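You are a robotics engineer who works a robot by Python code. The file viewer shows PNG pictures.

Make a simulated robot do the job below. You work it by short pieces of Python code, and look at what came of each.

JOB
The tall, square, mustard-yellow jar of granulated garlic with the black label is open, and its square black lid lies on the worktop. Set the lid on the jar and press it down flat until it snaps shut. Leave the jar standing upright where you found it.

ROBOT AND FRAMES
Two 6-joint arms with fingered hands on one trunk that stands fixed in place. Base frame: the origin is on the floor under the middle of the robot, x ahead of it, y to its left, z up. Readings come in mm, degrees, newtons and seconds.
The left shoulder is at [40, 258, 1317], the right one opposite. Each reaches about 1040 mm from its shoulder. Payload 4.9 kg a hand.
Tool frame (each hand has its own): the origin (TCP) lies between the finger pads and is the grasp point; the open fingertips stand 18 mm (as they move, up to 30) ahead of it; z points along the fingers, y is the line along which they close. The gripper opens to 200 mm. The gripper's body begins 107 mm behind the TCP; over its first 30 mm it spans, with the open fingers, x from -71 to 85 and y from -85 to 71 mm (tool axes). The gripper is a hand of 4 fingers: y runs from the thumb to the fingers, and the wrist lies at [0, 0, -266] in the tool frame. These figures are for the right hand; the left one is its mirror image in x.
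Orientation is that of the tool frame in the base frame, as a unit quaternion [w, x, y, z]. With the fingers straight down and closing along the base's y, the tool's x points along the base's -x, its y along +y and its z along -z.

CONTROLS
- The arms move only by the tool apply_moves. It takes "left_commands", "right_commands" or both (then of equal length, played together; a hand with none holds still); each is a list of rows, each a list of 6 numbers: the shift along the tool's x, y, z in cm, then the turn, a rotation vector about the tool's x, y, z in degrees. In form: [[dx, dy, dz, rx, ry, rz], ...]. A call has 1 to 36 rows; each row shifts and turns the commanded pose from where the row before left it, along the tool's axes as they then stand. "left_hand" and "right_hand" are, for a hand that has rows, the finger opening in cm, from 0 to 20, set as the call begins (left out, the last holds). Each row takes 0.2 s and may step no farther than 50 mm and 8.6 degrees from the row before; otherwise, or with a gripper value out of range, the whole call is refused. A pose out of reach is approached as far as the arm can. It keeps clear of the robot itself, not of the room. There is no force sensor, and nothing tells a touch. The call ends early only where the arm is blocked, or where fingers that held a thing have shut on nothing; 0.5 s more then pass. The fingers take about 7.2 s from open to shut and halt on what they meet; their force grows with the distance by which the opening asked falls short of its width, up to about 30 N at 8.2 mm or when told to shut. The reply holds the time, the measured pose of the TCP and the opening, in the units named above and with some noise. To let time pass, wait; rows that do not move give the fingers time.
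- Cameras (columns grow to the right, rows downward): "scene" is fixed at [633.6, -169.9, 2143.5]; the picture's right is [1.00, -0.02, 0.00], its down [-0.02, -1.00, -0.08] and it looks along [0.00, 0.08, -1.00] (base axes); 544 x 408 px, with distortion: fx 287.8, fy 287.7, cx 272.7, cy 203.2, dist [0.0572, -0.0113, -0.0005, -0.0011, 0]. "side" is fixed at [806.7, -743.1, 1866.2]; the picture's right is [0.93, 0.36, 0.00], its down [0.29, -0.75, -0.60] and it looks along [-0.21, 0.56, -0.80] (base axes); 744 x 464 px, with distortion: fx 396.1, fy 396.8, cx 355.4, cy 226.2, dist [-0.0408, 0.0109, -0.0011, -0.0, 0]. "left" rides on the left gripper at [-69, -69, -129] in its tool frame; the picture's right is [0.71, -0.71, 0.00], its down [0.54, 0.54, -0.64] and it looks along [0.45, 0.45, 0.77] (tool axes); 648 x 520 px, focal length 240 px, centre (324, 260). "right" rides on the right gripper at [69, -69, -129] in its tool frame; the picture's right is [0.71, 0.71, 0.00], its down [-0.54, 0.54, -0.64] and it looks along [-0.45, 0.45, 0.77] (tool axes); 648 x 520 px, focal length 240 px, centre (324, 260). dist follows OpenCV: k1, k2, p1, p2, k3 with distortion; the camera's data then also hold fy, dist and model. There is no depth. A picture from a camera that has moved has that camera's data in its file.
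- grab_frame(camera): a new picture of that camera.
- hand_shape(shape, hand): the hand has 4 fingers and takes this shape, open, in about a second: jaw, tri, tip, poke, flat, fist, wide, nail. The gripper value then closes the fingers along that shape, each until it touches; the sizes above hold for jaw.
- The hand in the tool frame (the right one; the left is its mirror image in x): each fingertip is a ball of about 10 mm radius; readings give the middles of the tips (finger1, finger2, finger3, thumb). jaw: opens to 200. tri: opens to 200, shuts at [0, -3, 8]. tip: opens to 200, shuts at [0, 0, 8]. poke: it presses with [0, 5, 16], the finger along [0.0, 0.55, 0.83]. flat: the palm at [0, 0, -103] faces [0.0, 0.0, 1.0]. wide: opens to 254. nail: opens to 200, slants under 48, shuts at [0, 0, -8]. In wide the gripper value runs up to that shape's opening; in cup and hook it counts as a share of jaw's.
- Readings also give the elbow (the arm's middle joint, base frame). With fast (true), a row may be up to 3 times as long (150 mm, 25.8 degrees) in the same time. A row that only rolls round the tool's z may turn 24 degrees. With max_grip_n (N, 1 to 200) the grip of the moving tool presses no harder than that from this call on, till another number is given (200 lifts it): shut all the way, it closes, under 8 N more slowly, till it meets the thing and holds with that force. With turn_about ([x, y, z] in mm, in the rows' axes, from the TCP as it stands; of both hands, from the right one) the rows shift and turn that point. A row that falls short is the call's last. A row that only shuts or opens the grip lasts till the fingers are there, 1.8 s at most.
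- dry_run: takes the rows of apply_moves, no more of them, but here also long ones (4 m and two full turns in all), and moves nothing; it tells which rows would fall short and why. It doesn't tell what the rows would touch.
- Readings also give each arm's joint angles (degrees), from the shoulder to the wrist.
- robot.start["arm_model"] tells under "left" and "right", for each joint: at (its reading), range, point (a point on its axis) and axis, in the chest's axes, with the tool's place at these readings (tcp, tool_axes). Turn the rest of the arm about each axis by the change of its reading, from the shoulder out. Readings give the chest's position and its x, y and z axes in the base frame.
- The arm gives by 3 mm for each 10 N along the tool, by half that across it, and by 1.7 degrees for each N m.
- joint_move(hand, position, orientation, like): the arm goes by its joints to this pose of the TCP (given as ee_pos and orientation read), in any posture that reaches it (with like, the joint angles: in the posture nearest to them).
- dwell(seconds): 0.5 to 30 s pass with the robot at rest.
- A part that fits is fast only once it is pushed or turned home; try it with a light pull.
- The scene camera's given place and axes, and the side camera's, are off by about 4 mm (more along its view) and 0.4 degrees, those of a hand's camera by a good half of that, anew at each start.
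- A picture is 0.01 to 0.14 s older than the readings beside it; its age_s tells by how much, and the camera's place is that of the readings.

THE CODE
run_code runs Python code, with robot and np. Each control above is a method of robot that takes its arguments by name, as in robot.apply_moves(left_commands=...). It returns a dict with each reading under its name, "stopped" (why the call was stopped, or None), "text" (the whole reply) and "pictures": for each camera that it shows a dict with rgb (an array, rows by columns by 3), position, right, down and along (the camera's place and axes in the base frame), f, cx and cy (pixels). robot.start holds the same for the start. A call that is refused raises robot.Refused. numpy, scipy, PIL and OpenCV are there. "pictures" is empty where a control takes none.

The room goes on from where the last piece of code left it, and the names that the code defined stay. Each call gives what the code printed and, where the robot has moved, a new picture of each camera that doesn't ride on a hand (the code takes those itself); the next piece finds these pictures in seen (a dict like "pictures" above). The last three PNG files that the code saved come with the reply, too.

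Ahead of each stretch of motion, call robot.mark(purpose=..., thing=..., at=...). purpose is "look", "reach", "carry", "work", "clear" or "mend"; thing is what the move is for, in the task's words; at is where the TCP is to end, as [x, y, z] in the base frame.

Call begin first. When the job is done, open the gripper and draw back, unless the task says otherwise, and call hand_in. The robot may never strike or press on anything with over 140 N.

Request:
begin()

```text
The code runs in /workdir/runs/start0.
t: 0.0
left_ee_pos: [444.3, 404.9, 1201.0]
left_orientation: [0.0, 0.0, 1.0, 0.0]
left_gripper_width: 199.7
left_shape: jaw
left_fingertips: [[-109.6, -0.3, 8.4], [-0.3, 110.4, 7.6], [110.3, -0.2, 8.2], [-0.2, -109.6, 8.3]]
left_joint angles: [-1.4, 137.2, 0.0, 117.7, -70.0, 81.3, -93.4]
left_elbow: [80.3, 510.8, 1592.2]
right_ee_pos: [351.1, -399.0, 1308.0]
right_orientation: [0.0, 0.218, 0.976, 0.0]
right_gripper_width: 199.7
right_shape: jaw
right_fingertips: [[108.7, -0.6, 8.2], [0.1, 109.2, 7.7], [-109.9, 0.2, 7.9], [0.1, -109.2, 8.3]]
right_joint angles: [22.2, 130.3, 0.0, 122.6, -80.0, 109.1, 104.3]
right_elbow: [-20.3, -541.7, 1553.1]
chest position: [-0.5, 1.0, 1317.0]
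chest axes: [[1.0, 0.0, 0.0], [0.0, 1.0, 0.0], [0.0, 0.0, 1.0]]
at 0 s; pictures: scene, side
```

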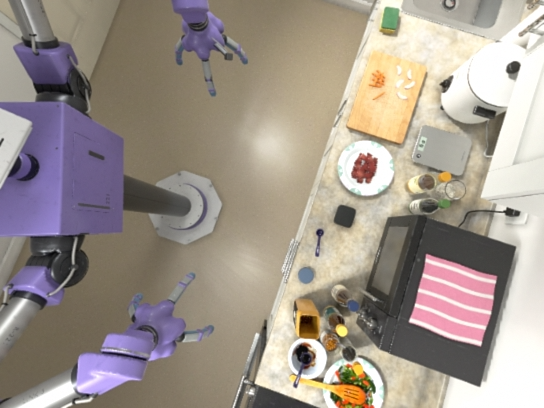

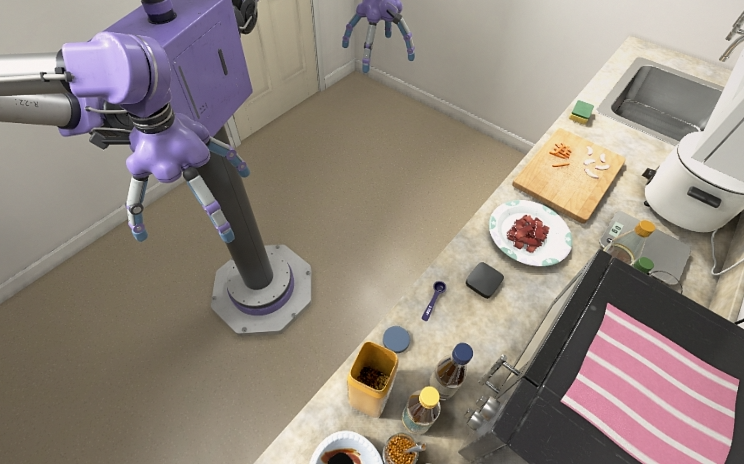

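```python
from PIL import Image
import cv2
S=robot.start
print(S.keys())
for k,p in S['pictures'].items():
    print(k,{a:(b if a!='rgb' else b.shape) for a,b in p.items()})
print(S['arm_model'])
def crop(p,box,sc,name):
    im=Image.fromarray(np.asarray(p['rgb']).astype(np.uint8)).crop(box)
    im=im.resize((im.width*sc,im.height*sc),Image.BICUBIC); im.save(name)
crop(S['pictures']['scene'],(260,180,400,408),5,'a.png')
crop(S['pictures']['side'],(320,240,540,464),5,'b.png')
```

```text
dict_keys(['stopped', 'text', 't', 'left_ee_pos', 'left_orientation', 'left_gripper_width', 'left_shape', 'left_fingertips', 'left_joint angles', 'left_elbow', 'right_ee_pos', 'right_orientation', 'right_gripper_width', 'right_shape', 'right_fingertips', 'right_joint angles', 'right_elbow', 'chest position', 'chest axes', 'pictures', 'arm_model'])
scene {'position': array([ 633.6, -169.9, 2143.5]), 'right': array([ 0.9998, -0.0196,  0.    ]), 'down': array([-0.0196, -0.9964, -0.0819]), 'along': array([ 0.0016,  0.0819, -0.9966]), 'f': 287.8, 'cx': 272.7, 'cy': 203.2, 'fy': 287.7, 'dist': array([ 0.0572, -0.0113, -0.0005, -0.0011,  0.    ]), 'model': 'radial', 'age_s': 0.06, 'rgb': (408, 544, 3)}
right {'position': array([ 257.5, -433.6, 1438. ]), 'right': array([-3.394e-01,  9.406e-01,  2.000e-04]), 'down': array([0.7206, 0.2598, 0.6429]), 'along': array([ 0.6046,  0.2183, -0.766 ]), 'f': 240.0, 'cx': 324.0, 'cy': 260.0, 'age_s': 0.035, 'rgb': (520, 648, 3)}
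left {'position': array([ 513.3,  337.7, 1329.8]), 'right': array([-7.069e-01, -7.074e-01, -1.000e-04]), 'down': array([-0.5418,  0.5413,  0.643 ]), 'along': array([-0.4549,  0.4546, -0.7658]), 'f': 240.0, 'cx': 324.0, 'cy': 260.0, 'age_s': 0.042, 'rgb': (520, 648, 3)}
side {'position': array([ 806.7, -743.1, 1866.2]), 'right': array([0.9342, 0.3567, 0.    ]), 'down': array([ 0.2856, -0.7479, -0.5992]), 'along': array([-0.2137,  0.5598, -0.8006]), 'f': 396.1, 'cx': 355.4, 'cy': 226.2, 'fy': 396.8, 'dist': array([-0.0408,  0.0109, -0.0011, -0.    ,  0.    ]), 'model': 'radial', 'age_s': 0.056, 'rgb': (464, 744, 3)}
{'left': {'at': [-1.41, 137.23, 0.0, 117.71, -70.02, 81.33, -93.44], 'range': [[-66.0, 170.0], [-23.0, 147.0], [0.0, 0.0], [2.0, 144.0], [-164.0, 164.0], [-164.0, 164.0], [-172.0, 172.0]], 'point': [[40.0, 181.6, 0.0], [40.0, 258.1, 0.0], [42.0, 334.1, 82.2], [79.5, 511.5, 273.1], [206.9, 491.0, 247.7], [444.0, 405.6, 149.5], [444.0, 405.6, 94.5]], 'axis': [[0.0, -1.0, 0.0], [0.9997, 0.0, -0.0247], [0.0, 0.0, 0.0], [-0.0168, 0.7341, -0.6788], [-0.8766, 0.3157, 0.3631], [-0.052, 0.8643, 0.5003], [-0.0001, -0.0001, 1.0]], 'slides': [False, False, False, False, False, False, False], 'tcp': [444.1, 405.6, -116.2], 'tool_axes': [[-1.0, -0.0001, -0.0001], [-0.0001, 1.0, 0.0001], [0.0001, 0.0001, -1.0]]}, 'right': {'at': [22.19, 130.34, 0.0, 122.62, -79.96, 109.09, 104.32], 'range': [[-66.0, 170.0], [-23.0, 147.0], [0.0, 0.0], [2.0, 144.0], [-164.0, 164.0], [-164.0, 164.0], [-172.0, 172.0]], 'point': [[40.0, -181.7, 0.0], [40.0, -258.1, 0.0], [12.6, -343.5, 67.1], [-20.9, -542.5, 236.0], [104.8, -511.3, 258.6], [351.4, -400.1, 257.3], [351.4, -400.1, 202.3]], 'axis': [[0.0, -1.0, 0.0], [-0.9259, 0.0, -0.3777], [0.0, 0.0, 0.0], [-0.2879, 0.6473, 0.7057], [0.9117, 0.4109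, -0.0049], [0.1626, 0.8506, -0.5001], [0.0, 0.0001, -1.0]], 'slides': [False, False, False, False, False, False, False], 'tcp': [351.4, -400.1, -8.4], 'tool_axes': [[-0.9053, 0.4249, 0.0001], [0.4249, 0.9053, 0.0001], [0.0, 0.0001, -1.0]]}}
at 0 s; pictures: a.png, b.png
```

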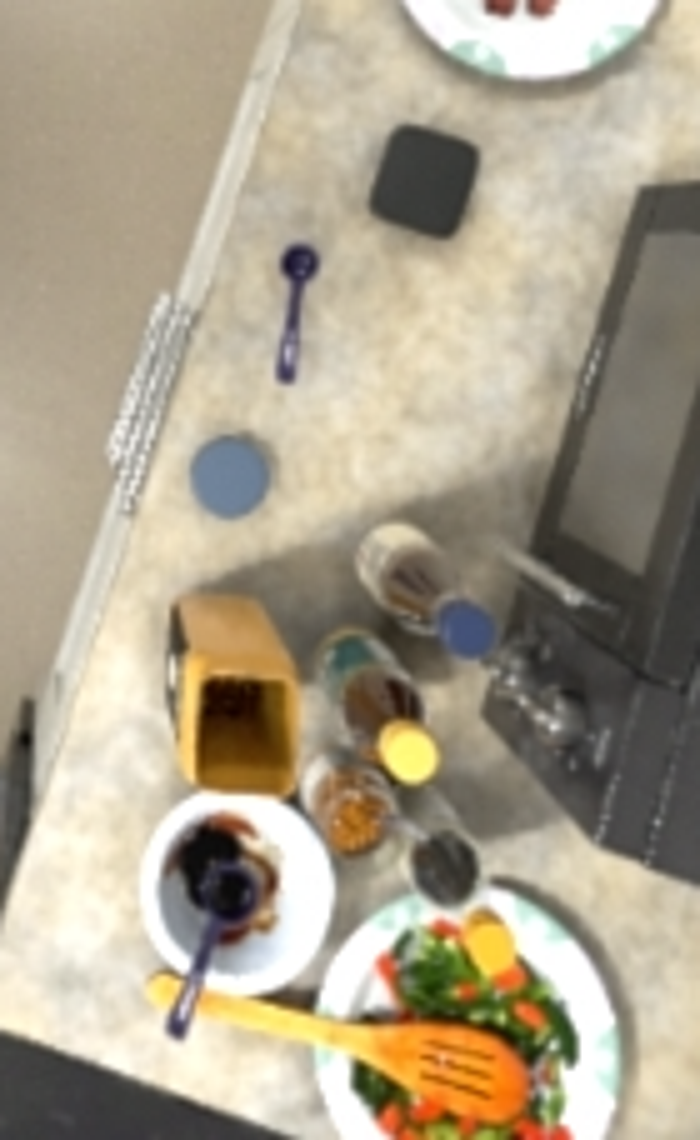

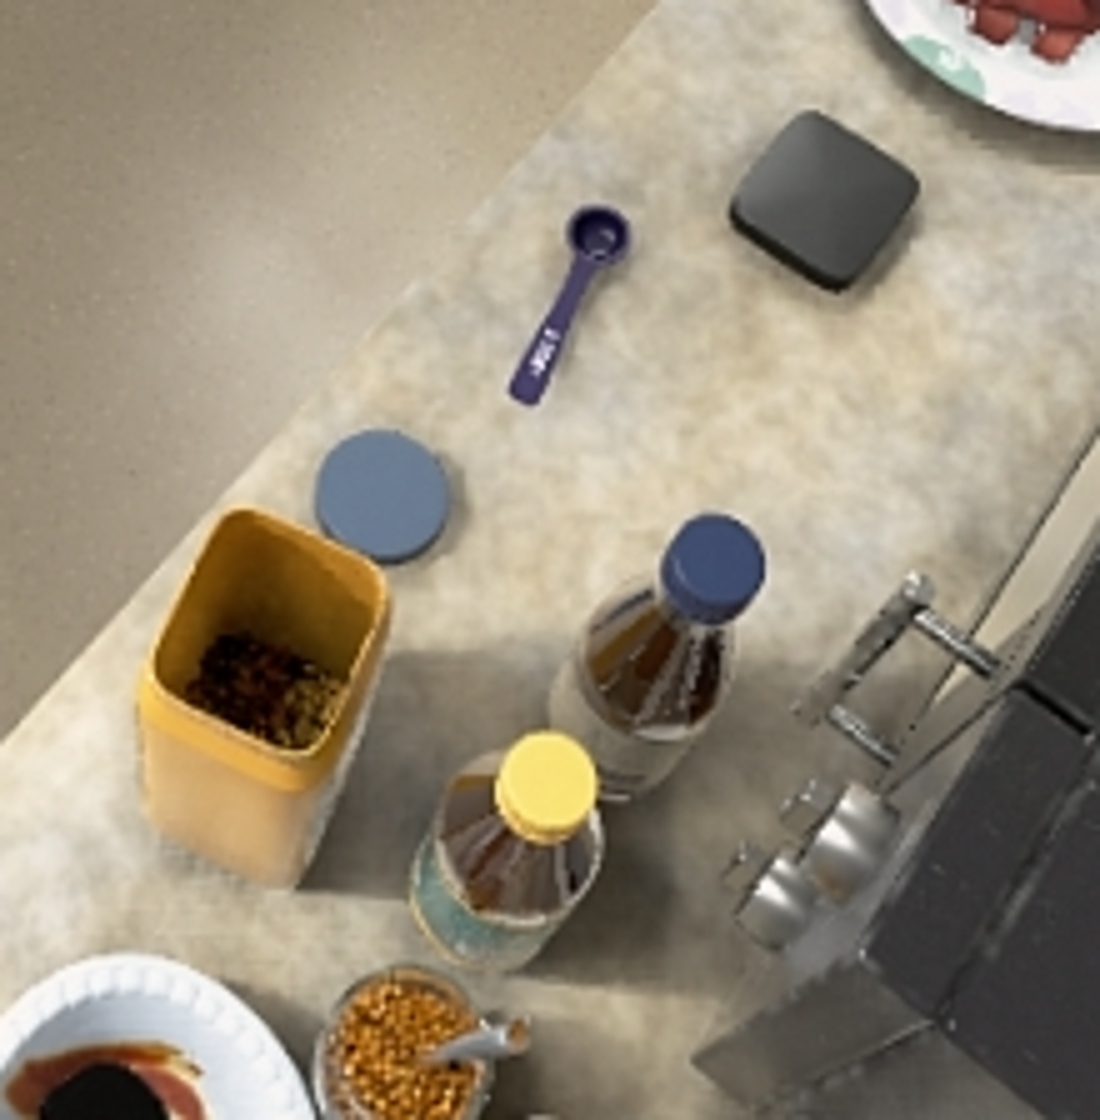

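```python
def ray(p,u,v):
    K=np.array([[p['f'],0,p['cx']],[0,p.get('fy',p['f']),p['cy']],[0,0,1.]])
    d=np.array(p.get('dist',np.zeros(5)),float)
    x,y=cv2.undistortPoints(np.array([[[u,v]]],float),K,d)[0,0]
    r=x*np.array(p['right'])+y*np.array(p['down'])+np.array(p['along'])
    return np.array(p['position'],float),r/np.linalg.norm(r)
def proj(p,X):
    X=np.atleast_2d(np.array(X,float))-p['position']
    c=np.stack([X@p['right'],X@p['down'],X@p['along']],1)
    K=np.array([[p['f'],0,p['cx']],[0,p.get('fy',p['f']),p['cy']],[0,0,1.]])
    d=np.array(p.get('dist',np.zeros(5)),float)
    return cv2.projectPoints(c,np.zeros(3),np.zeros(3),K,d)[0][:,0]
def tri(*obs):
    A=np.zeros((3,3));b=np.zeros(3);R=[ray(*o) for o in obs]
    for o,r in R:
        M=np.eye(3)-np.outer(r,r);A+=M;b+=M@o
    X=np.linalg.solve(A,b)
    return X.round(1),[round(float(np.linalg.norm(np.cross(X-o,r))),1) for o,r in R]
def onz(p,u,v,z):
    o,r=ray(p,u,v);return o+r*(z-o[2])/r[2]
sc=S['pictures']['scene'];sd=S['pictures']['side']
A=lambda x,y:(sc,260+(x+.5)/5-.5,180+(y+.5)/5-.5)
B=lambda x,y:(sd,320+(x+.5)/5-.5,240+(y+.5)/5-.5)
for n,a,b in [('lid',(426,181),(826,195)),('blue',(230,478),(382,493)),('spoon',(299,263),(598,235)),('spoonend',(286,380),(524,400)),('jar',(245,733),(268,633)),('bluecap',(468,629),(716,562)),('yelcap',(410,753),(547,778)),('oven corner',(640,186),(1398,52))]:
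    print(n,tri(A(*a),B(*b)))
Image.fromarray(S['pictures']['right']['rgb']).resize((1296,1040),Image.BICUBIC).save('c.png')
crop(sc,(285,288,330,345),16,'a.png')
crop(sd,(340,332,410,425),10,'b.png')
```

```text
lid (array([ 942.4, -128.5,  927.6]), [4.1, 4.1])
blue (array([ 768.7, -371.4,  925.9]), [2.7, 2.7])
spoon (array([ 832.9, -195.3,  926.8]), [3.6, 3.6])
spoonend (array([ 820.7, -293.4,  912.7]), [3.5, 3.5])
jar (array([ 752.6, -512.2, 1110.8]), [1.9, 1.9])
bluecap (array([ 901.7, -437.7, 1140.3]), [2.2, 2.2])
yelcap (array([ 864.9, -526.4, 1112.5]), [1.9, 1.9])
oven corner (array([1072. , -146.5, 1173.9]), [50.1, 50.1])
at 0 s; pictures: c.png, a.png, b.png
```

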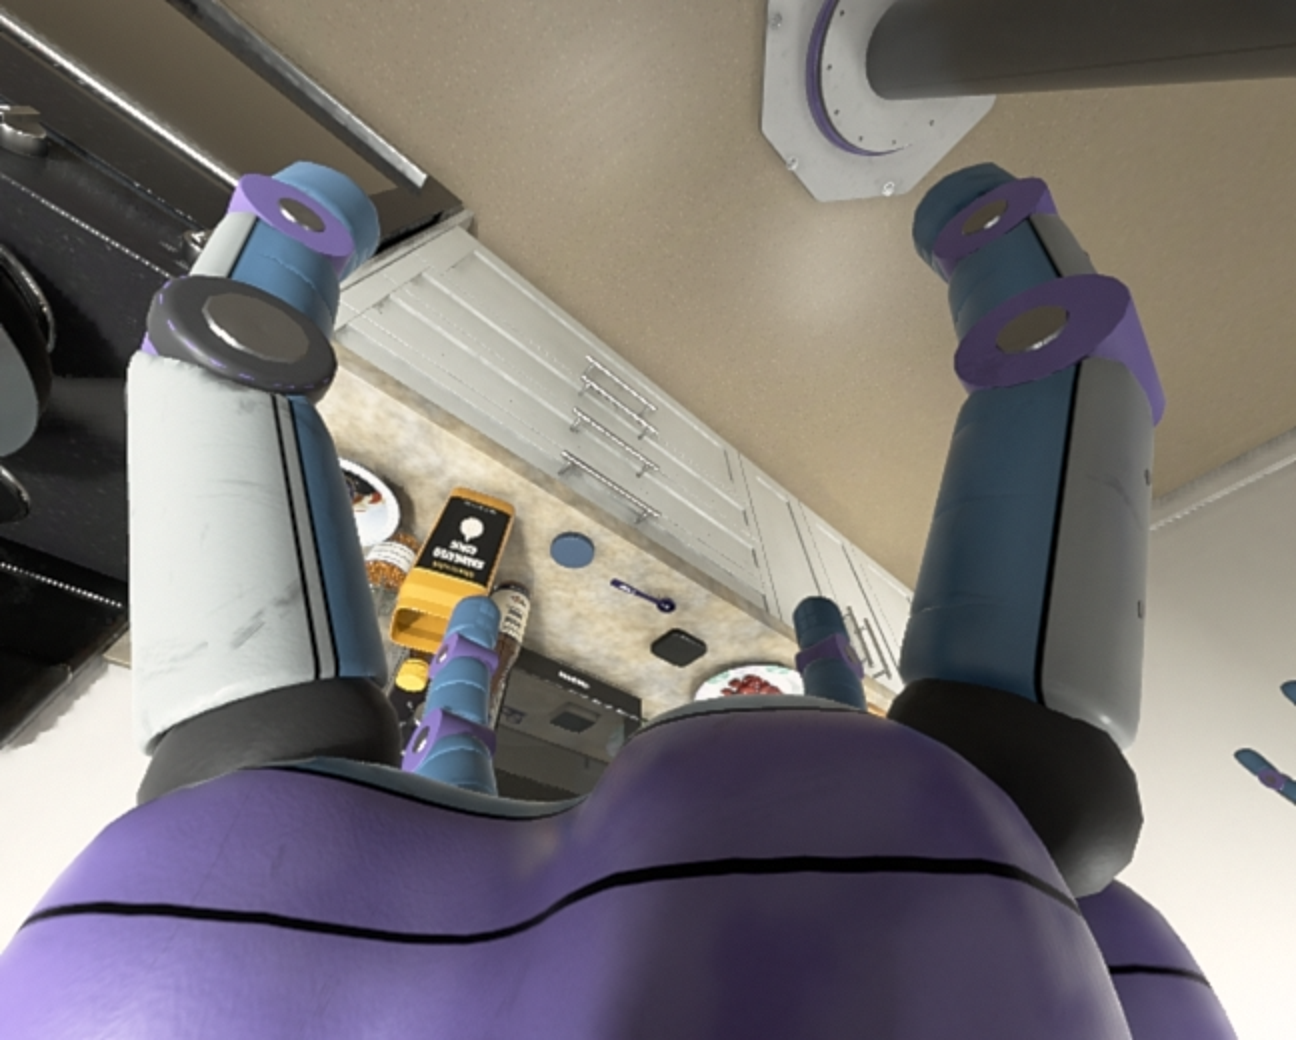

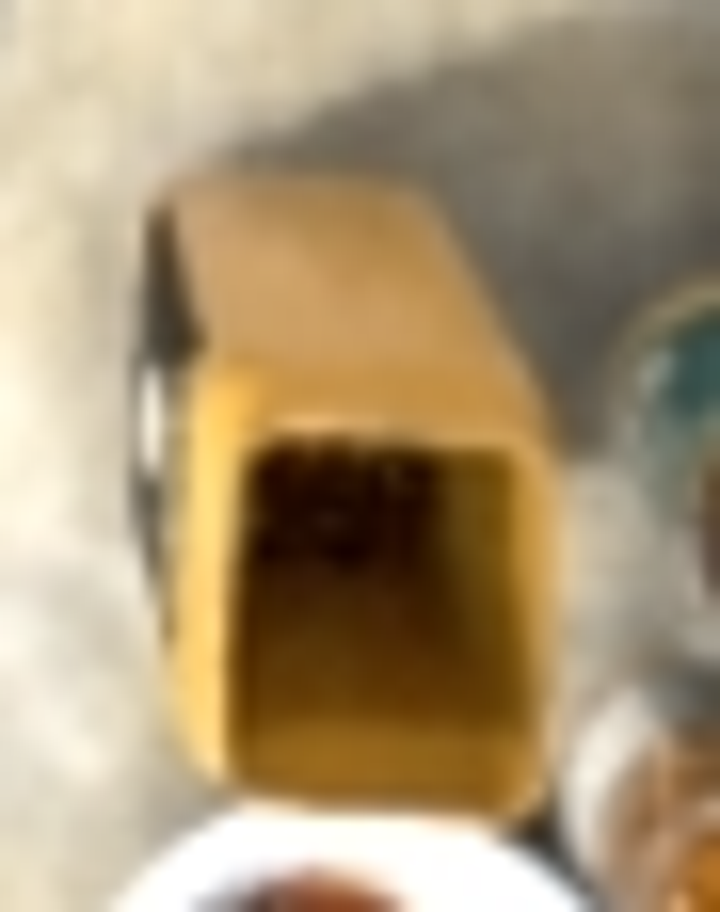

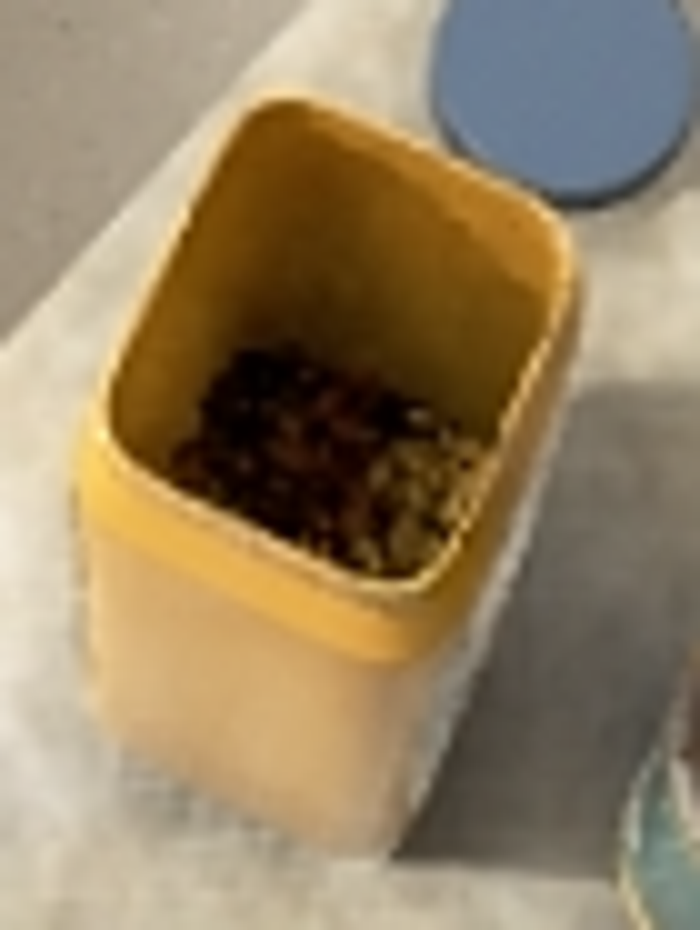

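```python
def grab(cam,n=1):
    ps=[robot.grab_frame(camera=cam)['pictures'][cam] for i in range(n)]
    p=dict(ps[-1]);p['rgb']=np.mean([q['rgb'] for q in ps],0).round().astype(np.uint8)
    for k in ['position','right','down','along']: p[k]=np.mean([q[k] for q in ps],0)
    return p
def rect(p,c,z,half=70,s=4,grid=True):
    n=int(2*half*s);g=(np.arange(n)+.5)/s-half
    X,Y=np.meshgrid(c[0]+g,c[1]-g)
    uv=proj(p,np.stack([X.ravel(),Y.ravel(),np.full(X.size,z)],1)).reshape(n,n,2).astype(np.float32)
    im=cv2.remap(p['rgb'],uv[...,0],uv[...,1],cv2.INTER_CUBIC)
    if grid:
        for a in range(-half//10*10,half+1,10):
            for b in range(-half//10*10,half+1,10):
                cv2.circle(im,(int((a+half)*s),int((b+half)*s)),2 if (a or b) else 4,(0,255,255),-1)
    return im
sc0=grab('scene',5);sd0=grab('side',5);r0=grab('right',4);l0=grab('left',3)
Image.fromarray(np.vstack([np.hstack([rect(p,(942,-128),927) for p in (sc0,sd0,r0)]),np.hstack([rect(p,(752,-512),1110) for p in (sc0,sd0,r0)])])).save('a.png')
crop(r0,(170,230,370,350),7,'b.png')
Image.fromarray(l0['rgb']).save('c.png')
```

```text
at 0 s; pictures: a.png, b.png, c.png
```

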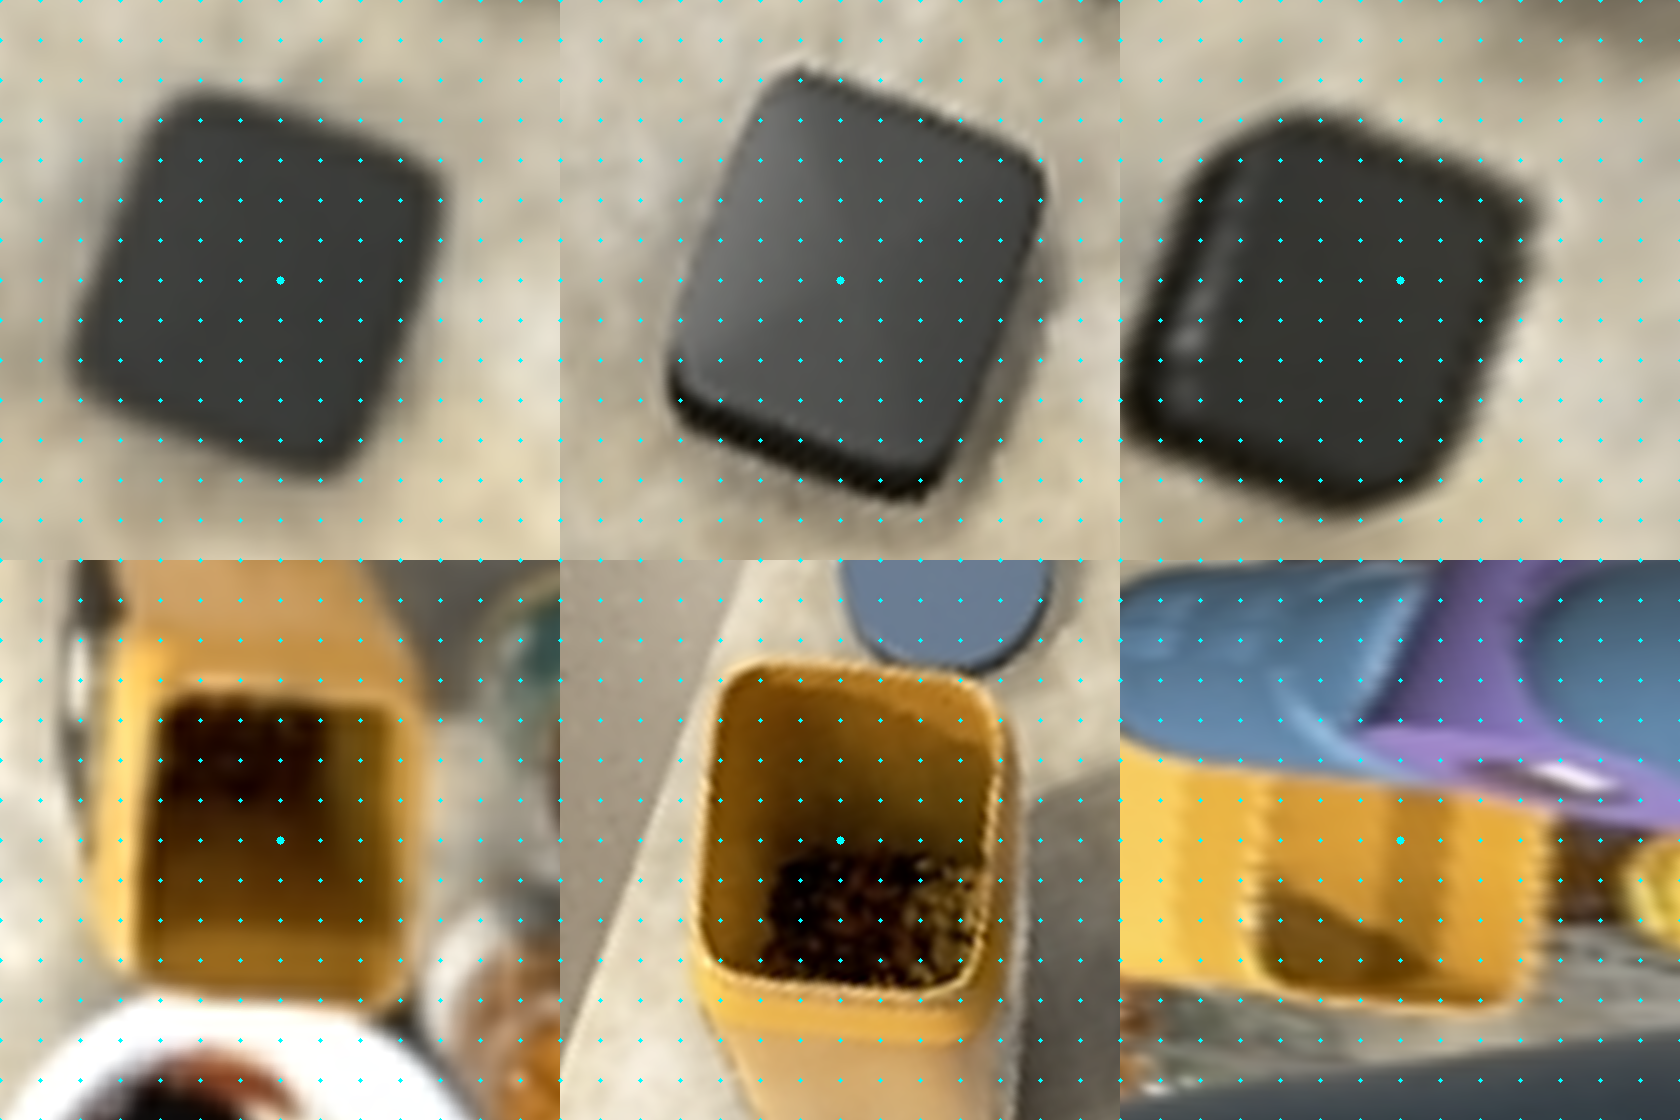

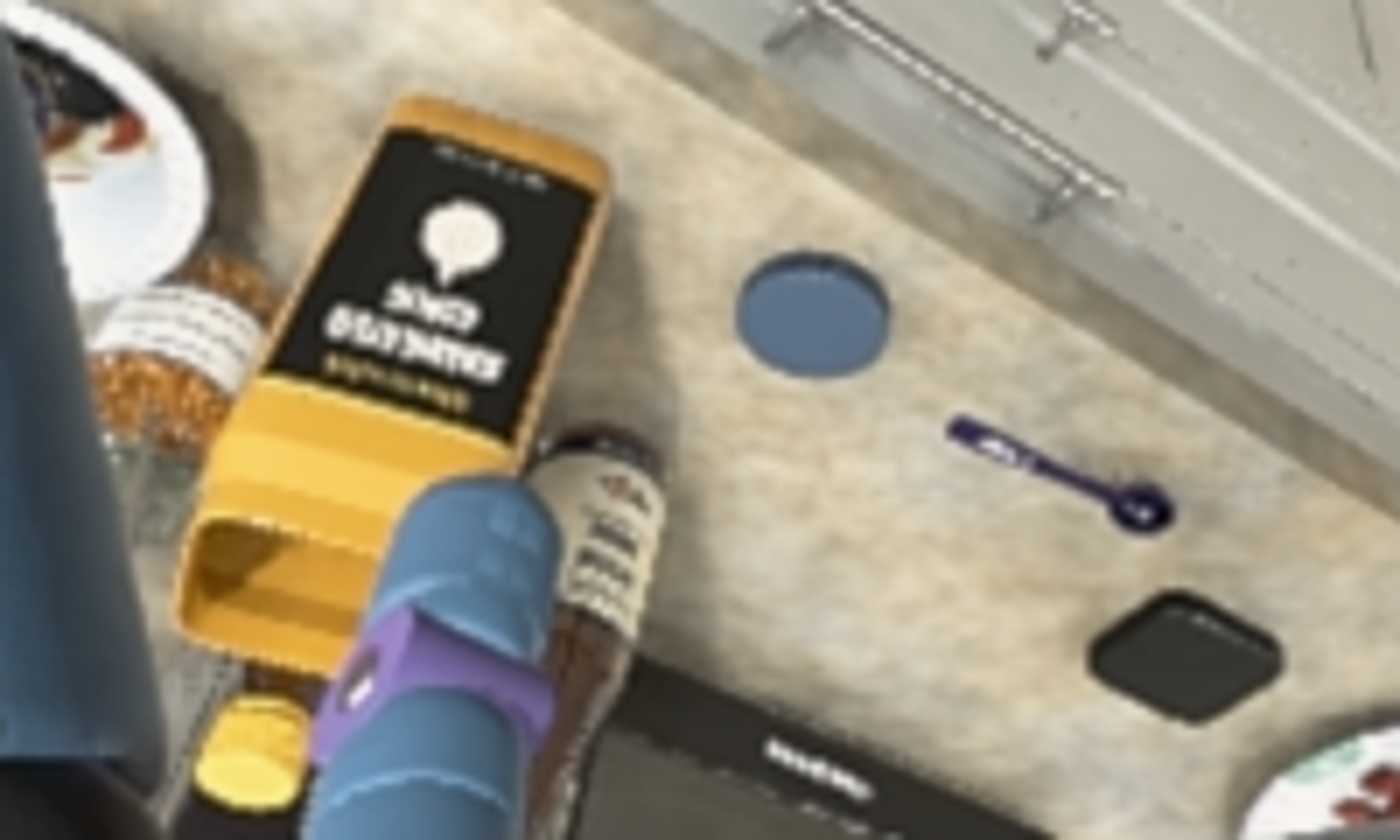

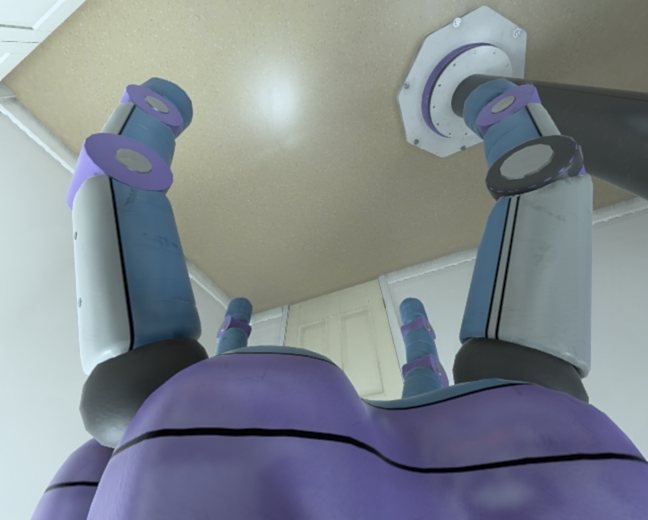

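```python
from scipy.spatial.transform import Rotation as Rot, Slerp
from scipy.optimize import least_squares
AM=S['arm_model']['right'];CH=np.array([0,0,1317.])
def fk(q):
    R=np.eye(3);t=np.zeros(3);pts=[]
    for i in range(7):
        a=np.array(AM['axis'][i]);p=np.array(AM['point'][i]);pts.append(R@p+t+CH)
        if np.linalg.norm(a)<.5: continue
        Ri=Rot.from_rotvec(a/np.linalg.norm(a)*np.radians(q[i]-AM['at'][i])).as_matrix()
        t=t+R@(p-Ri@p);R=R@Ri
    return R@np.array(AM['tcp'])+t+CH,R@np.array(AM['tool_axes']).T,pts
for e in [2,5,10,15,20,25,30,40,50]:
    q=list(AM['at']);q[3]=e;_,_,pts=fk(q);print(e,np.linalg.norm(pts[5]-pts[1]).round(1))
def q2R(q): return Rot.from_quat([q[1],q[2],q[3],q[0]]).as_matrix()
def Rz(a): return Rot.from_euler('z',a,degrees=True).as_matrix()
def Ry(a): return Rot.from_euler('y',a,degrees=True).as_matrix()
Rdown=np.diag([-1.,1,-1])
def Rt(az,tilt,roll=0):
    # camera diagonal (x-y) on the low side, fingers leaning towards azimuth az
    return Rz(az)@Ry(-tilt)@Rz(-45)@Rdown@Rz(roll)
print(Rt(0,0)@np.array([1,-1,0]),Rt(0,50)[:,2])
def row(p0,R0,p1,R1):
    return list(R0.T@(np.array(p1)-p0)/10)+list(np.degrees(Rot.from_matrix(R0.T@R1).as_rotvec()))
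P0=np.array(S['right_ee_pos']);R0=q2R(S['right_orientation'])
G=np.array([37.5,-37.5,8])
for az,tl in [(0,0),(-19.5,55),(-19.5,58),(-10,50),(-10,53),(0,48),(0,51)]:
    R=Rt(az,tl);p=np.array([940,-131,922])-(R@G if tl else 0)
    w=p+R@[0,0,-266]
    print(az,tl,np.linalg.norm(w-[40,-258,1317]).round(1),robot.dry_run(right_commands=[row(P0,R0,p,R)])['text'])
print(robot.dry_run(right_commands=[row(P0,R0,[752,-512,1160],Rt(-5,0))])['text'])
Image.fromarray(np.hstack([rect(p,(900,-200),912,half=250,s=1.8,grid=False) for p in (sc0,sd0)])).save('a.png')
crop(sd0,(60,20,280,260),5,'b.png');crop(sc0,(160,0,260,110),8,'c.png')
```

```text
2 772.0
5 773.1
10 773.7
15 772.9
20 770.6
25 766.9
30 761.7
40 746.9
50 726.5
[-1.41421356e+00  1.11022302e-16  0.00000000e+00] [ 0.76604444  0.         -0.64278761]
0 0 918.0 right hand would fall short: row 1 (row 1: joint 2 at its end (1 is at the shoulder); short by 670.0 mm and 17.0 degrees; no clear posture reaches the last pose from here)
right fingertips at the last pose, as now bent (base frame): [[863.0, -55.0, 914.0], [1017.0, -54.0, 914.0], [1017.0, -209.0, 914.0], [862.0, -209.0, 914.0]]
-19.5 55 767.3 right hand would fall short: row 1 (row 1: joint 2 at its end (1 is at the shoulder); short by 632.0 mm and 56.0 degrees; another posture of the arm reaches the last pose)
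right fingertips at the last pose, as now bent (base frame): [[953.0, -54.0, 903.0], [1036.0, -84.0, 1029.0], [985.0, -229.0, 1029.0], [901.0, -200.0, 902.0]]
-19.5 58 761.9 right hand would fall short: row 1 (row 1: joint 2 at its end (1 is at the shoulder); short by 628.0 mm and 58.0 degrees; another posture of the arm reaches the last pose)
right fingertips at the last pose, as now bent (base frame): [[954.0, -55.0, 902.0], [1031.0, -82.0, 1033.0], [979.0, -227.0, 1033.0], [902.0, -201.0, 901.0]]
-10 50 764.8 right hand would fall short: row 1 (row 1: joint 2 at its end (1 is at the shoulder); short by 635.0 mm and 49.0 degrees; another posture of the arm reaches the last pose)
right fingertips at the last pose, as now bent (base frame): [[938.0, -53.0, 904.0], [1036.0, -70.0, 1022.0], [1009.0, -222.0, 1022.0], [911.0, -206.0, 904.0]]
-10 53 757.1 right hand would fall short: row 1 (row 1: joint 2 at its end (1 is at the shoulder); short by 632.0 mm and 50.0 degrees; another posture of the arm reaches the last pose)
right fingertips at the last pose, as now bent (base frame): [[939.0, -53.0, 903.0], [1031.0, -69.0, 1026.0], [1004.0, -221.0, 1026.0], [912.0, -206.0, 903.0]]
0 48 762.5 right hand would fall short: row 1 (row 1: joint 2 at its end (1 is at the shoulder); short by 637.0 mm and 43.0 degrees; another posture of the arm reaches the last pose)
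right fingertips at the last pose, as now bent (base frame): [[924.0, -55.0, 905.0], [1027.0, -54.0, 1019.0], [1027.0, -209.0, 1019.0], [924.0, -209.0, 904.0]]
0 51 753.7 right hand would fall short: row 1 (row 1: joint 2 at its end (1 is at the shoulder); short by 625.0 mm and 45.0 degrees; another posture of the arm reaches the last pose)
right fingertips at the last pose, as now bent (base frame): [[925.0, -55.0, 904.0], [1022.0, -54.0, 1024.0], [1022.0, -209.0, 1023.0], [925.0, -209.0, 903.0]]
right hand would fall short: row 1 (row 1: joint 2 at its end (1 is at the shoulder); short by 247.0 mm and 14.0 degrees; another posture of the arm reaches the last pose)
right fingertips at the last pose, as now bent (base frame): [[682.0, -429.0, 1152.0], [836.0, -443.0, 1152.0], [823.0, -596.0, 1152.0], [668.0, -584.0, 1152.0]]
at 0 s; pictures: scene, side, a.png, b.png, c.png
```

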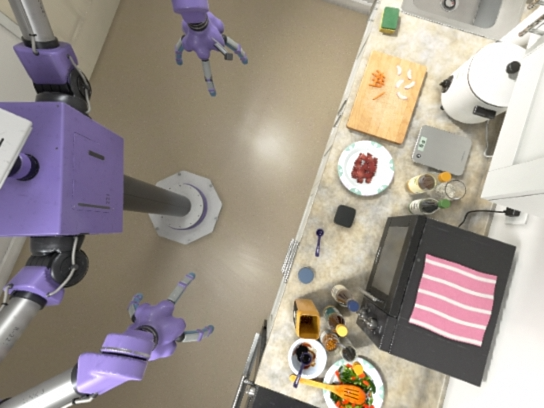

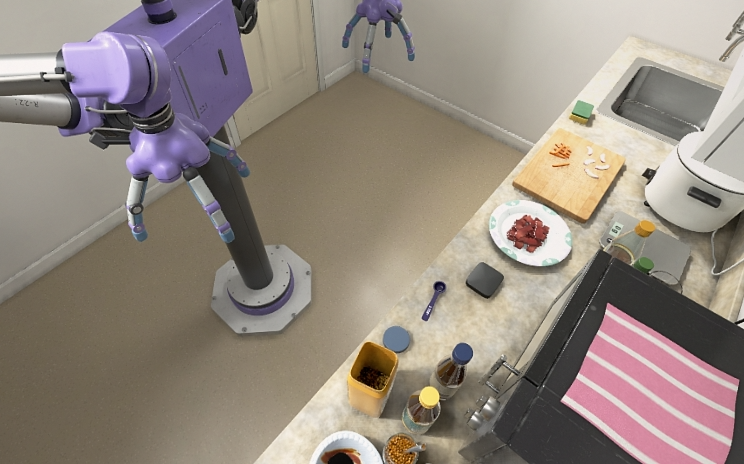

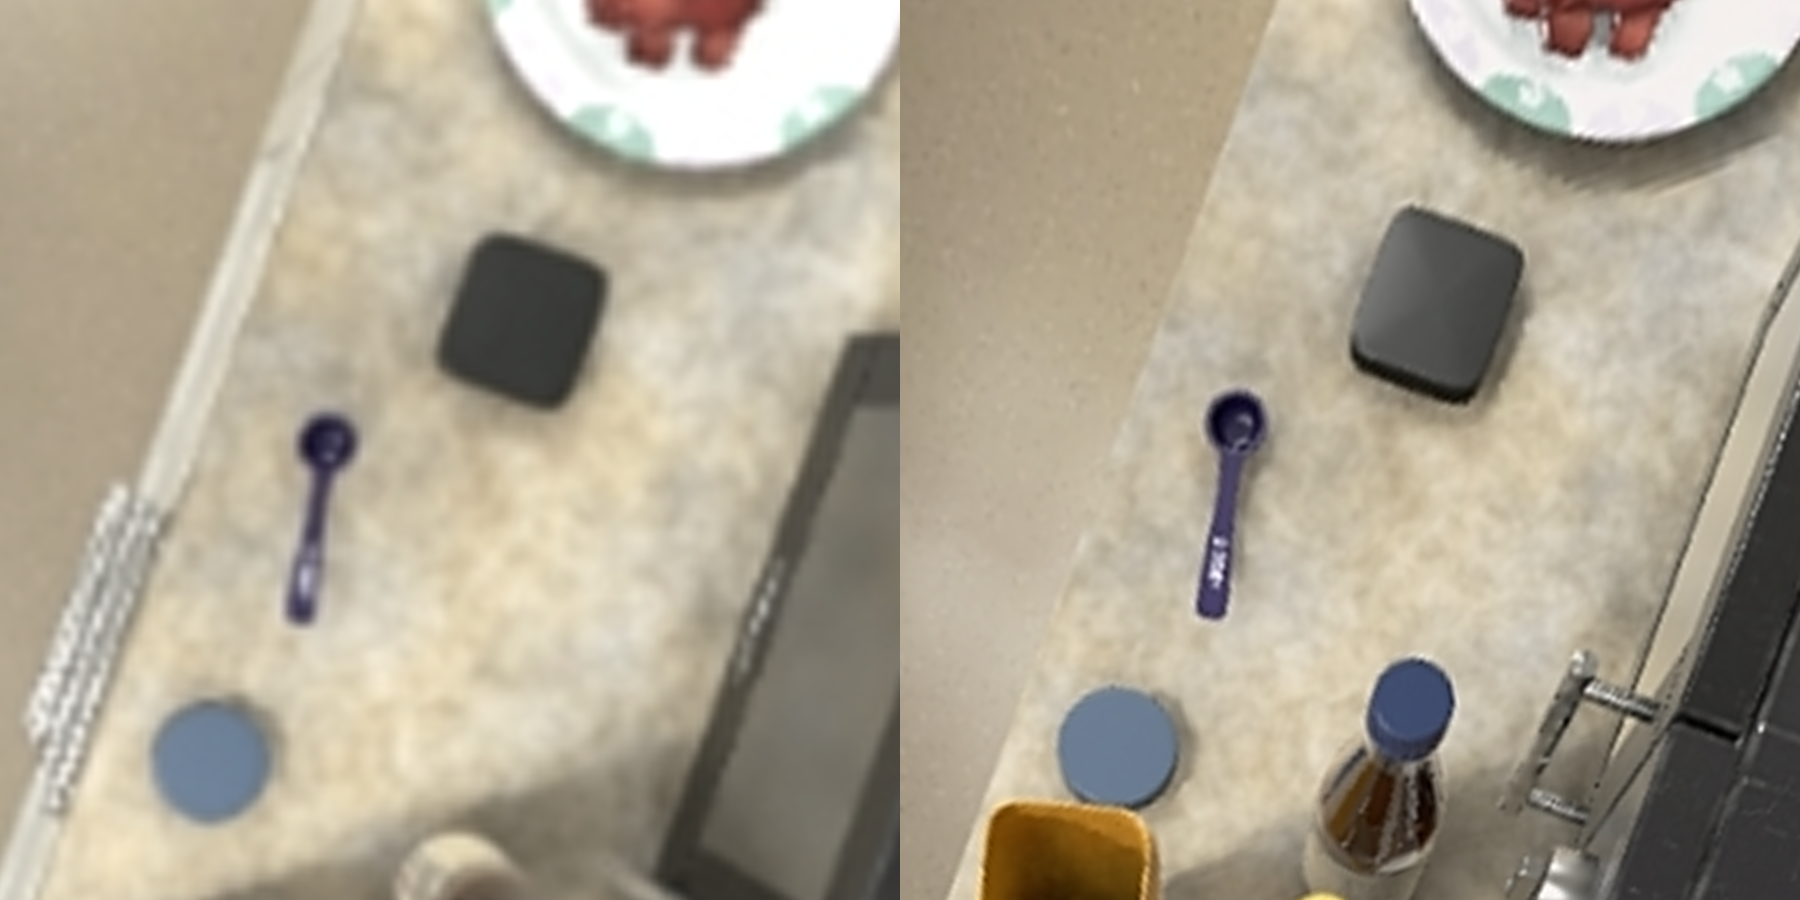

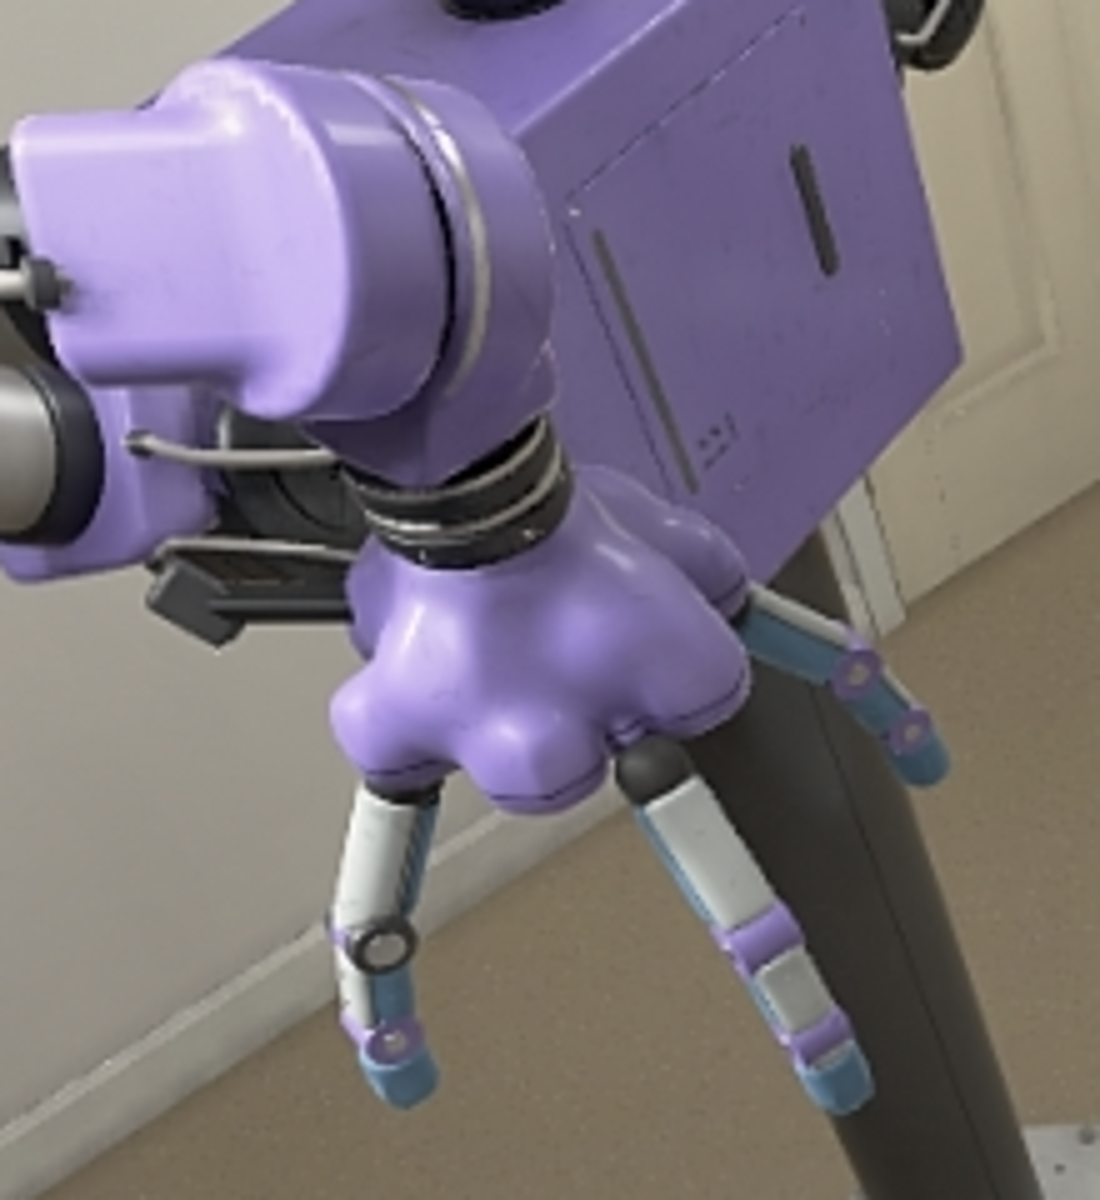

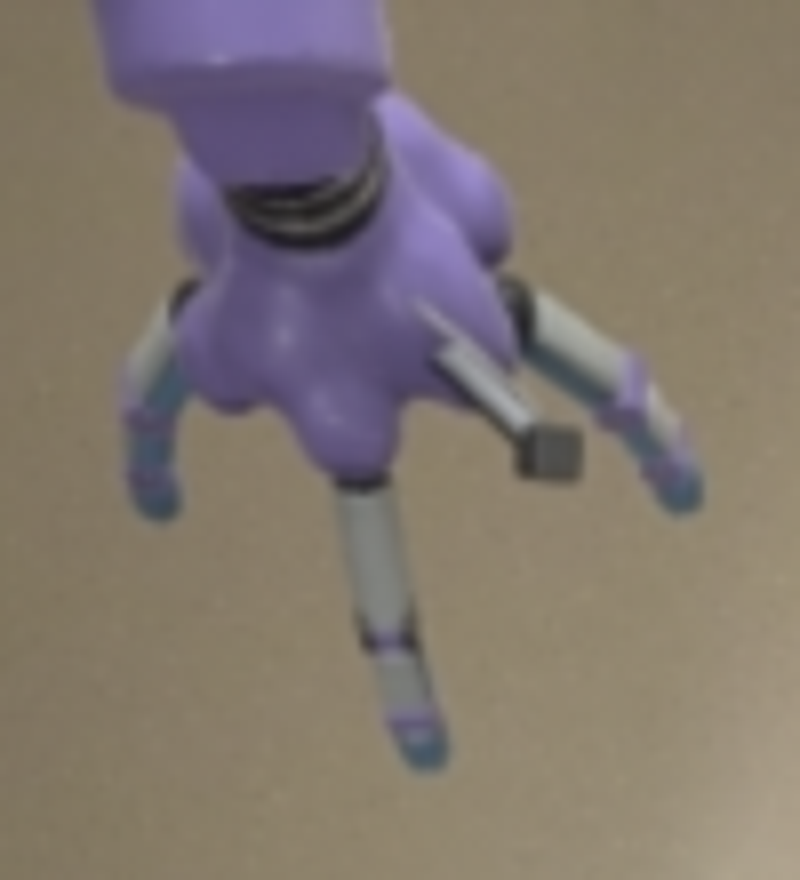

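```python
idx=[0,1,3,4,5,6];RG=np.array(AM['range'])
def ik1(p,R,q0):
    def f(x):
        q=np.zeros(7);q[idx]=x;P,Q,_=fk(q)
        return np.r_[P-p,300*Rot.from_matrix(Q.T@R).as_rotvec()]
    r=least_squares(f,np.clip(np.array(q0,float)[idx],RG[idx,0]+.1,RG[idx,1]-.1),bounds=(RG[idx,0],RG[idx,1]),max_nfev=60)
    q=np.zeros(7);q[idx]=r.x;return q,np.linalg.norm(r.fun)
def ikall(p,R):
    out=[]
    for a in [(50,10,0,50),(0,130,0,90)]:
        for w in [(60,-80,0),(-60,80,0),(120,80,0),(-120,-80,0)]:
            for r7 in (-100,100):
                q,e=ik1(np.array(p,float),R,list(a)+[w[0],w[1],r7])
                if e<.5 and not any(np.abs(q-o).max()<2 for o in out): out.append(q)
    return out
np.set_printoptions(precision=1,suppress=True,linewidth=160)
cases={'grasp':((940,-131,922),-19.5,56),'pre':((850,-100,1050),-19.5,56),'pre2':((720,-130,1150),-19.5,56),'overjar':((752,-512,1160),-5,56),'onjar':((752,-512,1112),-5,56)}
sol={}
for n,(g,az,tl) in cases.items():
    R=Rt(az,tl);p=np.array(g)-R@G;sol[n]=ikall(p,R);print(n,p,sol[n])
print('press',ikall([752,-512,1160],Rt(-5,0)))
q0=np.array(S['right_joint angles'])
for n in ['pre','pre2']:
  for q1 in sol[n]:
    print(n,q1)
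    for s in np.linspace(0,1,9):
        P,Q,pts=fk(q0+(q1-q0)*s);print('  ',P,(Q[:,2]*100).round(),pts[3],pts[5])
```

```text
grasp [ 961.7 -138.7  970.4] [array([ 60.5, -15. ,   0. ,  26.2, -34.2, -51.4,  19.9])]
pre [ 871.7 -107.7 1098.4] []
pre2 [ 741.7 -137.7 1198.4] []
overjar [ 774.9 -514.  1208.4] [array([ 37.8,  39.8,   0. ,  95.2,  61.5, -90.9, -10.8]), array([-28.9, 140.2,   0. ,  95.2,  61.7,  -8.7,  40.8]), array([ -28.9,  140.2,    0. ,   95.2, -122.6,    8.7, -143.6])]
onjar [ 774.9 -514.  1160.4] [array([ 32.2,  40.1,   0. ,  95.5,  58.6, -84.1, -12.7]), array([ -34. ,  140. ,    0. ,   95.5, -160.5,   10. , -106.7]), array([-34. , 140. ,   0. ,  95.5,  24.5, -10. ,  78.4])]
press [array([  83.2,   20.1,    0. ,   28.2,   61.1, -146.1,   -0.4]), array([ 83.2,  20.1,   0. ,  28.2, 123.9, 146.1,  62.4])]
at 0 s; pictures: none, as the robot has not moved
```

```python
def ikall(p,R):
    out=[]
    for w5 in (-130,-45,45,130):
        for w6 in (-80,80):
            for r7 in (-120,0,120):
                q,e=ik1(np.array(p,float),R,[50,5,0,60,w5,w6,r7])
                if e<.5 and q[3]>9 and not any(np.abs(q-o).max()<2 for o in out): out.append(q)
    return out
cases={'grasp':((940,-131,922),-19.5,56),'pre':((800,-170,1040),0,42),'pre2':((760,-220,1080),5,35),'overjar':((752,-512,1160),-5,56),'onjar':((752,-512,1112),-5,56)}
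for n,(g,az,tl) in cases.items():
    R=Rt(az,tl);p=np.array(g)-R@G;sol[n]=ikall(p,R);print(n,p,sol[n])
for n in ['pre','pre2']:
  for q1 in sol[n]:
    print(n,q1)
    for s in np.linspace(0,1,9):
        P,Q,pts=fk(q0+(q1-q0)*s);print('  ',P,(Q[:,2]*100).round(),pts[3],pts[5])
```

```text
grasp [ 961.7 -138.7  970.4] [array([ 60.5, -15. ,   0. ,  26.2, -34.2, -51.4,  19.9])]
pre [ 834.1 -170.  1081.4] [array([  43.3,  -11.1,    0. ,   82.4,   20.1, -100.9,  -12.3]), array([ 43.3, -11.1,   0. ,  82.3, 137.7, 100.9, 105.3])]
pre2 [ 798.7 -216.6 1117. ] [array([  46.9,   -3.7,    0. ,   86.2,   41.1, -121.6,   -6.6]), array([ 46.9,  -3.7,   0. ,  86.2, 137.4, 121.6,  89.7])]
overjar [ 774.9 -514.  1208.4] [array([ -28.9,  140.2,    0. ,   95.2, -122.6,    8.7, -143.6]), array([ 37.8,  39.8,   0. ,  95.2,  61.5, -90.9, -10.8]), array([-28.9, 140.2,   0. ,  95.2,  61.7,  -8.7,  40.8])]
onjar [ 774.9 -514.  1160.4] [array([ -34. ,  140. ,    0. ,   95.5, -160.5,   10. , -106.7]), array([ 32.2,  40.1,   0. ,  95.5,  58.6, -84.1, -12.7])]
pre [  43.3  -11.1    0.    82.4   20.1 -100.9  -12.3]
   [ 351.6 -400.2 1308.7] [   0.    0. -100.] [ -20.9 -542.7 1552.8] [ 351.4 -400.3 1574.4]
   [ 465.4 -339.1 1345.4] [ 37.  45. -81.] [   9.4 -602.5 1461. ] [ 368.3 -459.4 1561.4]
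   [ 555.7 -311.5 1445.9] [ 60.  74. -30.] [  54.2 -629.8 1360.7] [ 396.2 -508.1 1526.7]
   [ 622.8 -361.6 1548.6] [70. 66. 28.] [ 109.5 -622.1 1262.4] [ 436.5 -535.9 1474.4]
   [ 687.  -467.9 1575.6] [75. 25. 61.] [ 169.6 -580.  1175.9] [ 487.6 -533.5 1412.7]
   [ 762.8 -551.6 1492.1] [ 82. -21.  53.] [ 227.3 -507.5 1109.6] [ 544.3 -494.8 1351.9]
   [ 836.6 -532.3 1332.4] [ 90. -43.  11.] [ 275.2 -411.5 1069.1] [ 598.6 -418.1 1303.1]
   [ 870.8 -388.3 1173.8] [ 87. -31. -39.] [ 306.2 -301.  1057. ] [ 639.7 -306.8 1276.4]
   [ 834.1 -170.  1081.4] [ 67.  -0. -74.] [ 314.8 -186.4 1072.8] [ 656.3 -170.  1278.9]
pre [ 43.3 -11.1   0.   82.3 137.7 100.9 105.3]
   [ 351.6 -400.2 1308.7] [   0.    0. -100.] [ -20.9 -542.7 1552.8] [ 351.4 -400.3 1574.4]
   [ 334.8 -282.9 1365.7] [-13.  66. -74.] [   9.4 -602.5 1461. ] [ 368.3 -459.4 1561.4]
   [ 305.4 -260.  1499.5] [-34.  93. -10.] [  54.2 -629.8 1360.7] [ 396.2 -508.2 1526.7]
   [ 291.6 -364.5 1616.4] [-55.  65.  53.] [ 109.5 -622.1 1262.4] [ 436.6 -536.  1474.4]
   [ 333.8 -544.  1629.1] [-58.  -4.  81.] [ 169.6 -580.  1176. ] [ 487.6 -533.6 1412.7]
   [ 452.4 -686.2 1511.6] [-35. -72.  60.] [ 227.3 -507.5 1109.6] [ 544.4 -494.8 1351.9]
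   [ 622.2 -682.4 1316.2] [  9. -99.   5.] [ 275.2 -411.5 1069.1] [ 598.6 -418.1 1303.1]
   [ 775.2 -492.2 1142.7] [ 51. -70. -50.] [ 306.2 -301.  1057. ] [ 639.7 -306.8 1276.4]
   [ 834.1 -170.  1081.4] [ 67.  -0. -74.] [ 314.8 -186.5 1072.8] [ 656.3 -170.  1278.9]
pre2 [  46.9   -3.7    0.    86.2   41.1 -121.6   -6.6]
   [ 351.6 -400.2 1308.7] [   0.    0. -100.] [ -20.9 -542.7 1552.8] [ 351.4 -400.3 1574.4]
   [ 466.6 -329.9 1354.4] [ 38.  47. -79.] [   5.9 -600.2 1465.7] [ 364.3 -455.2 1565.2]
   [ 552.6 -302.4 1474.8] [ 62.  75. -24.] [  47.9 -628.6 1371.4] [ 387.6 -500.9 1537.6]
   [ 611.3 -368.9 1592.7] [71. 60. 37.] [ 101.6 -625.6 1279. ] [ 422.8 -528.9 1495.5]
   [ 669.3 -496.8 1616.7] [75. 13. 64.] [ 162.1 -591.4 1197.4] [ 469.  -531.3 1445.5]
   [ 742.9 -588.8 1516.9] [ 83. -32.  46.] [ 222.7 -528.9 1133.7] [ 522.5 -502.8 1396. ]
   [ 812.7 -562.  1346.9] [ 89. -45.  -3.] [ 276.1 -443.3 1092.9] [ 576.2 -441.2 1356.1]
   [ 837.9 -414.4 1195. ] [ 82. -25. -52.] [ 315.3 -342.1 1077.3] [ 621.2 -348.3 1333.7]
   [ 798.7 -216.6 1117. ] [ 57.   5. -82.] [ 334.2 -233.7 1086.5] [ 646.9 -229.9 1334.6]
pre2 [ 46.9  -3.7   0.   86.2 137.4 121.6  89.7]
   [ 351.6 -400.2 1308.7] [   0.    0. -100.] [ -20.9 -542.7 1552.8] [ 351.4 -400.3 1574.4]
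   [ 321.5 -282.2 1368.1] [-16.  65. -74.] [   5.9 -600.2 1465.8] [ 364.3 -455.2 1565.2]
   [ 278.2 -261.1 1504.1] [-41.  90. -13.] [  47.9 -628.6 1371.4] [ 387.6 -501.  1537.6]
   [ 251.4 -370.2 1622. ] [-65.  60.  48.] [ 101.6 -625.6 1279. ] [ 422.8 -528.9 1495.5]
   [ 284.8 -555.7 1635.3] [-69.  -9.  71.] [ 162.1 -591.4 1197.4] [ 469.1 -531.4 1445.4]
   [ 401.6 -703.7 1520.9] [-46. -76.  47.] [ 222.7 -528.9 1133.7] [ 522.5 -502.9 1396. ]
   [ 575.9 -706.  1333.4] [  -0. -100.   -9.] [ 276.1 -443.4 1092.9] [ 576.3 -441.2 1356.1]
   [ 735.5 -524.4 1170.9] [ 43. -66. -61.] [ 315.3 -342.1 1077.3] [ 621.2 -348.2 1333.7]
   [ 798.7 -216.6 1117. ] [ 57.   5. -82.] [ 334.2 -233.8 1086.5] [ 646.9 -229.9 1334.6]
at 0 s; pictures: none, as the robot has not moved
```

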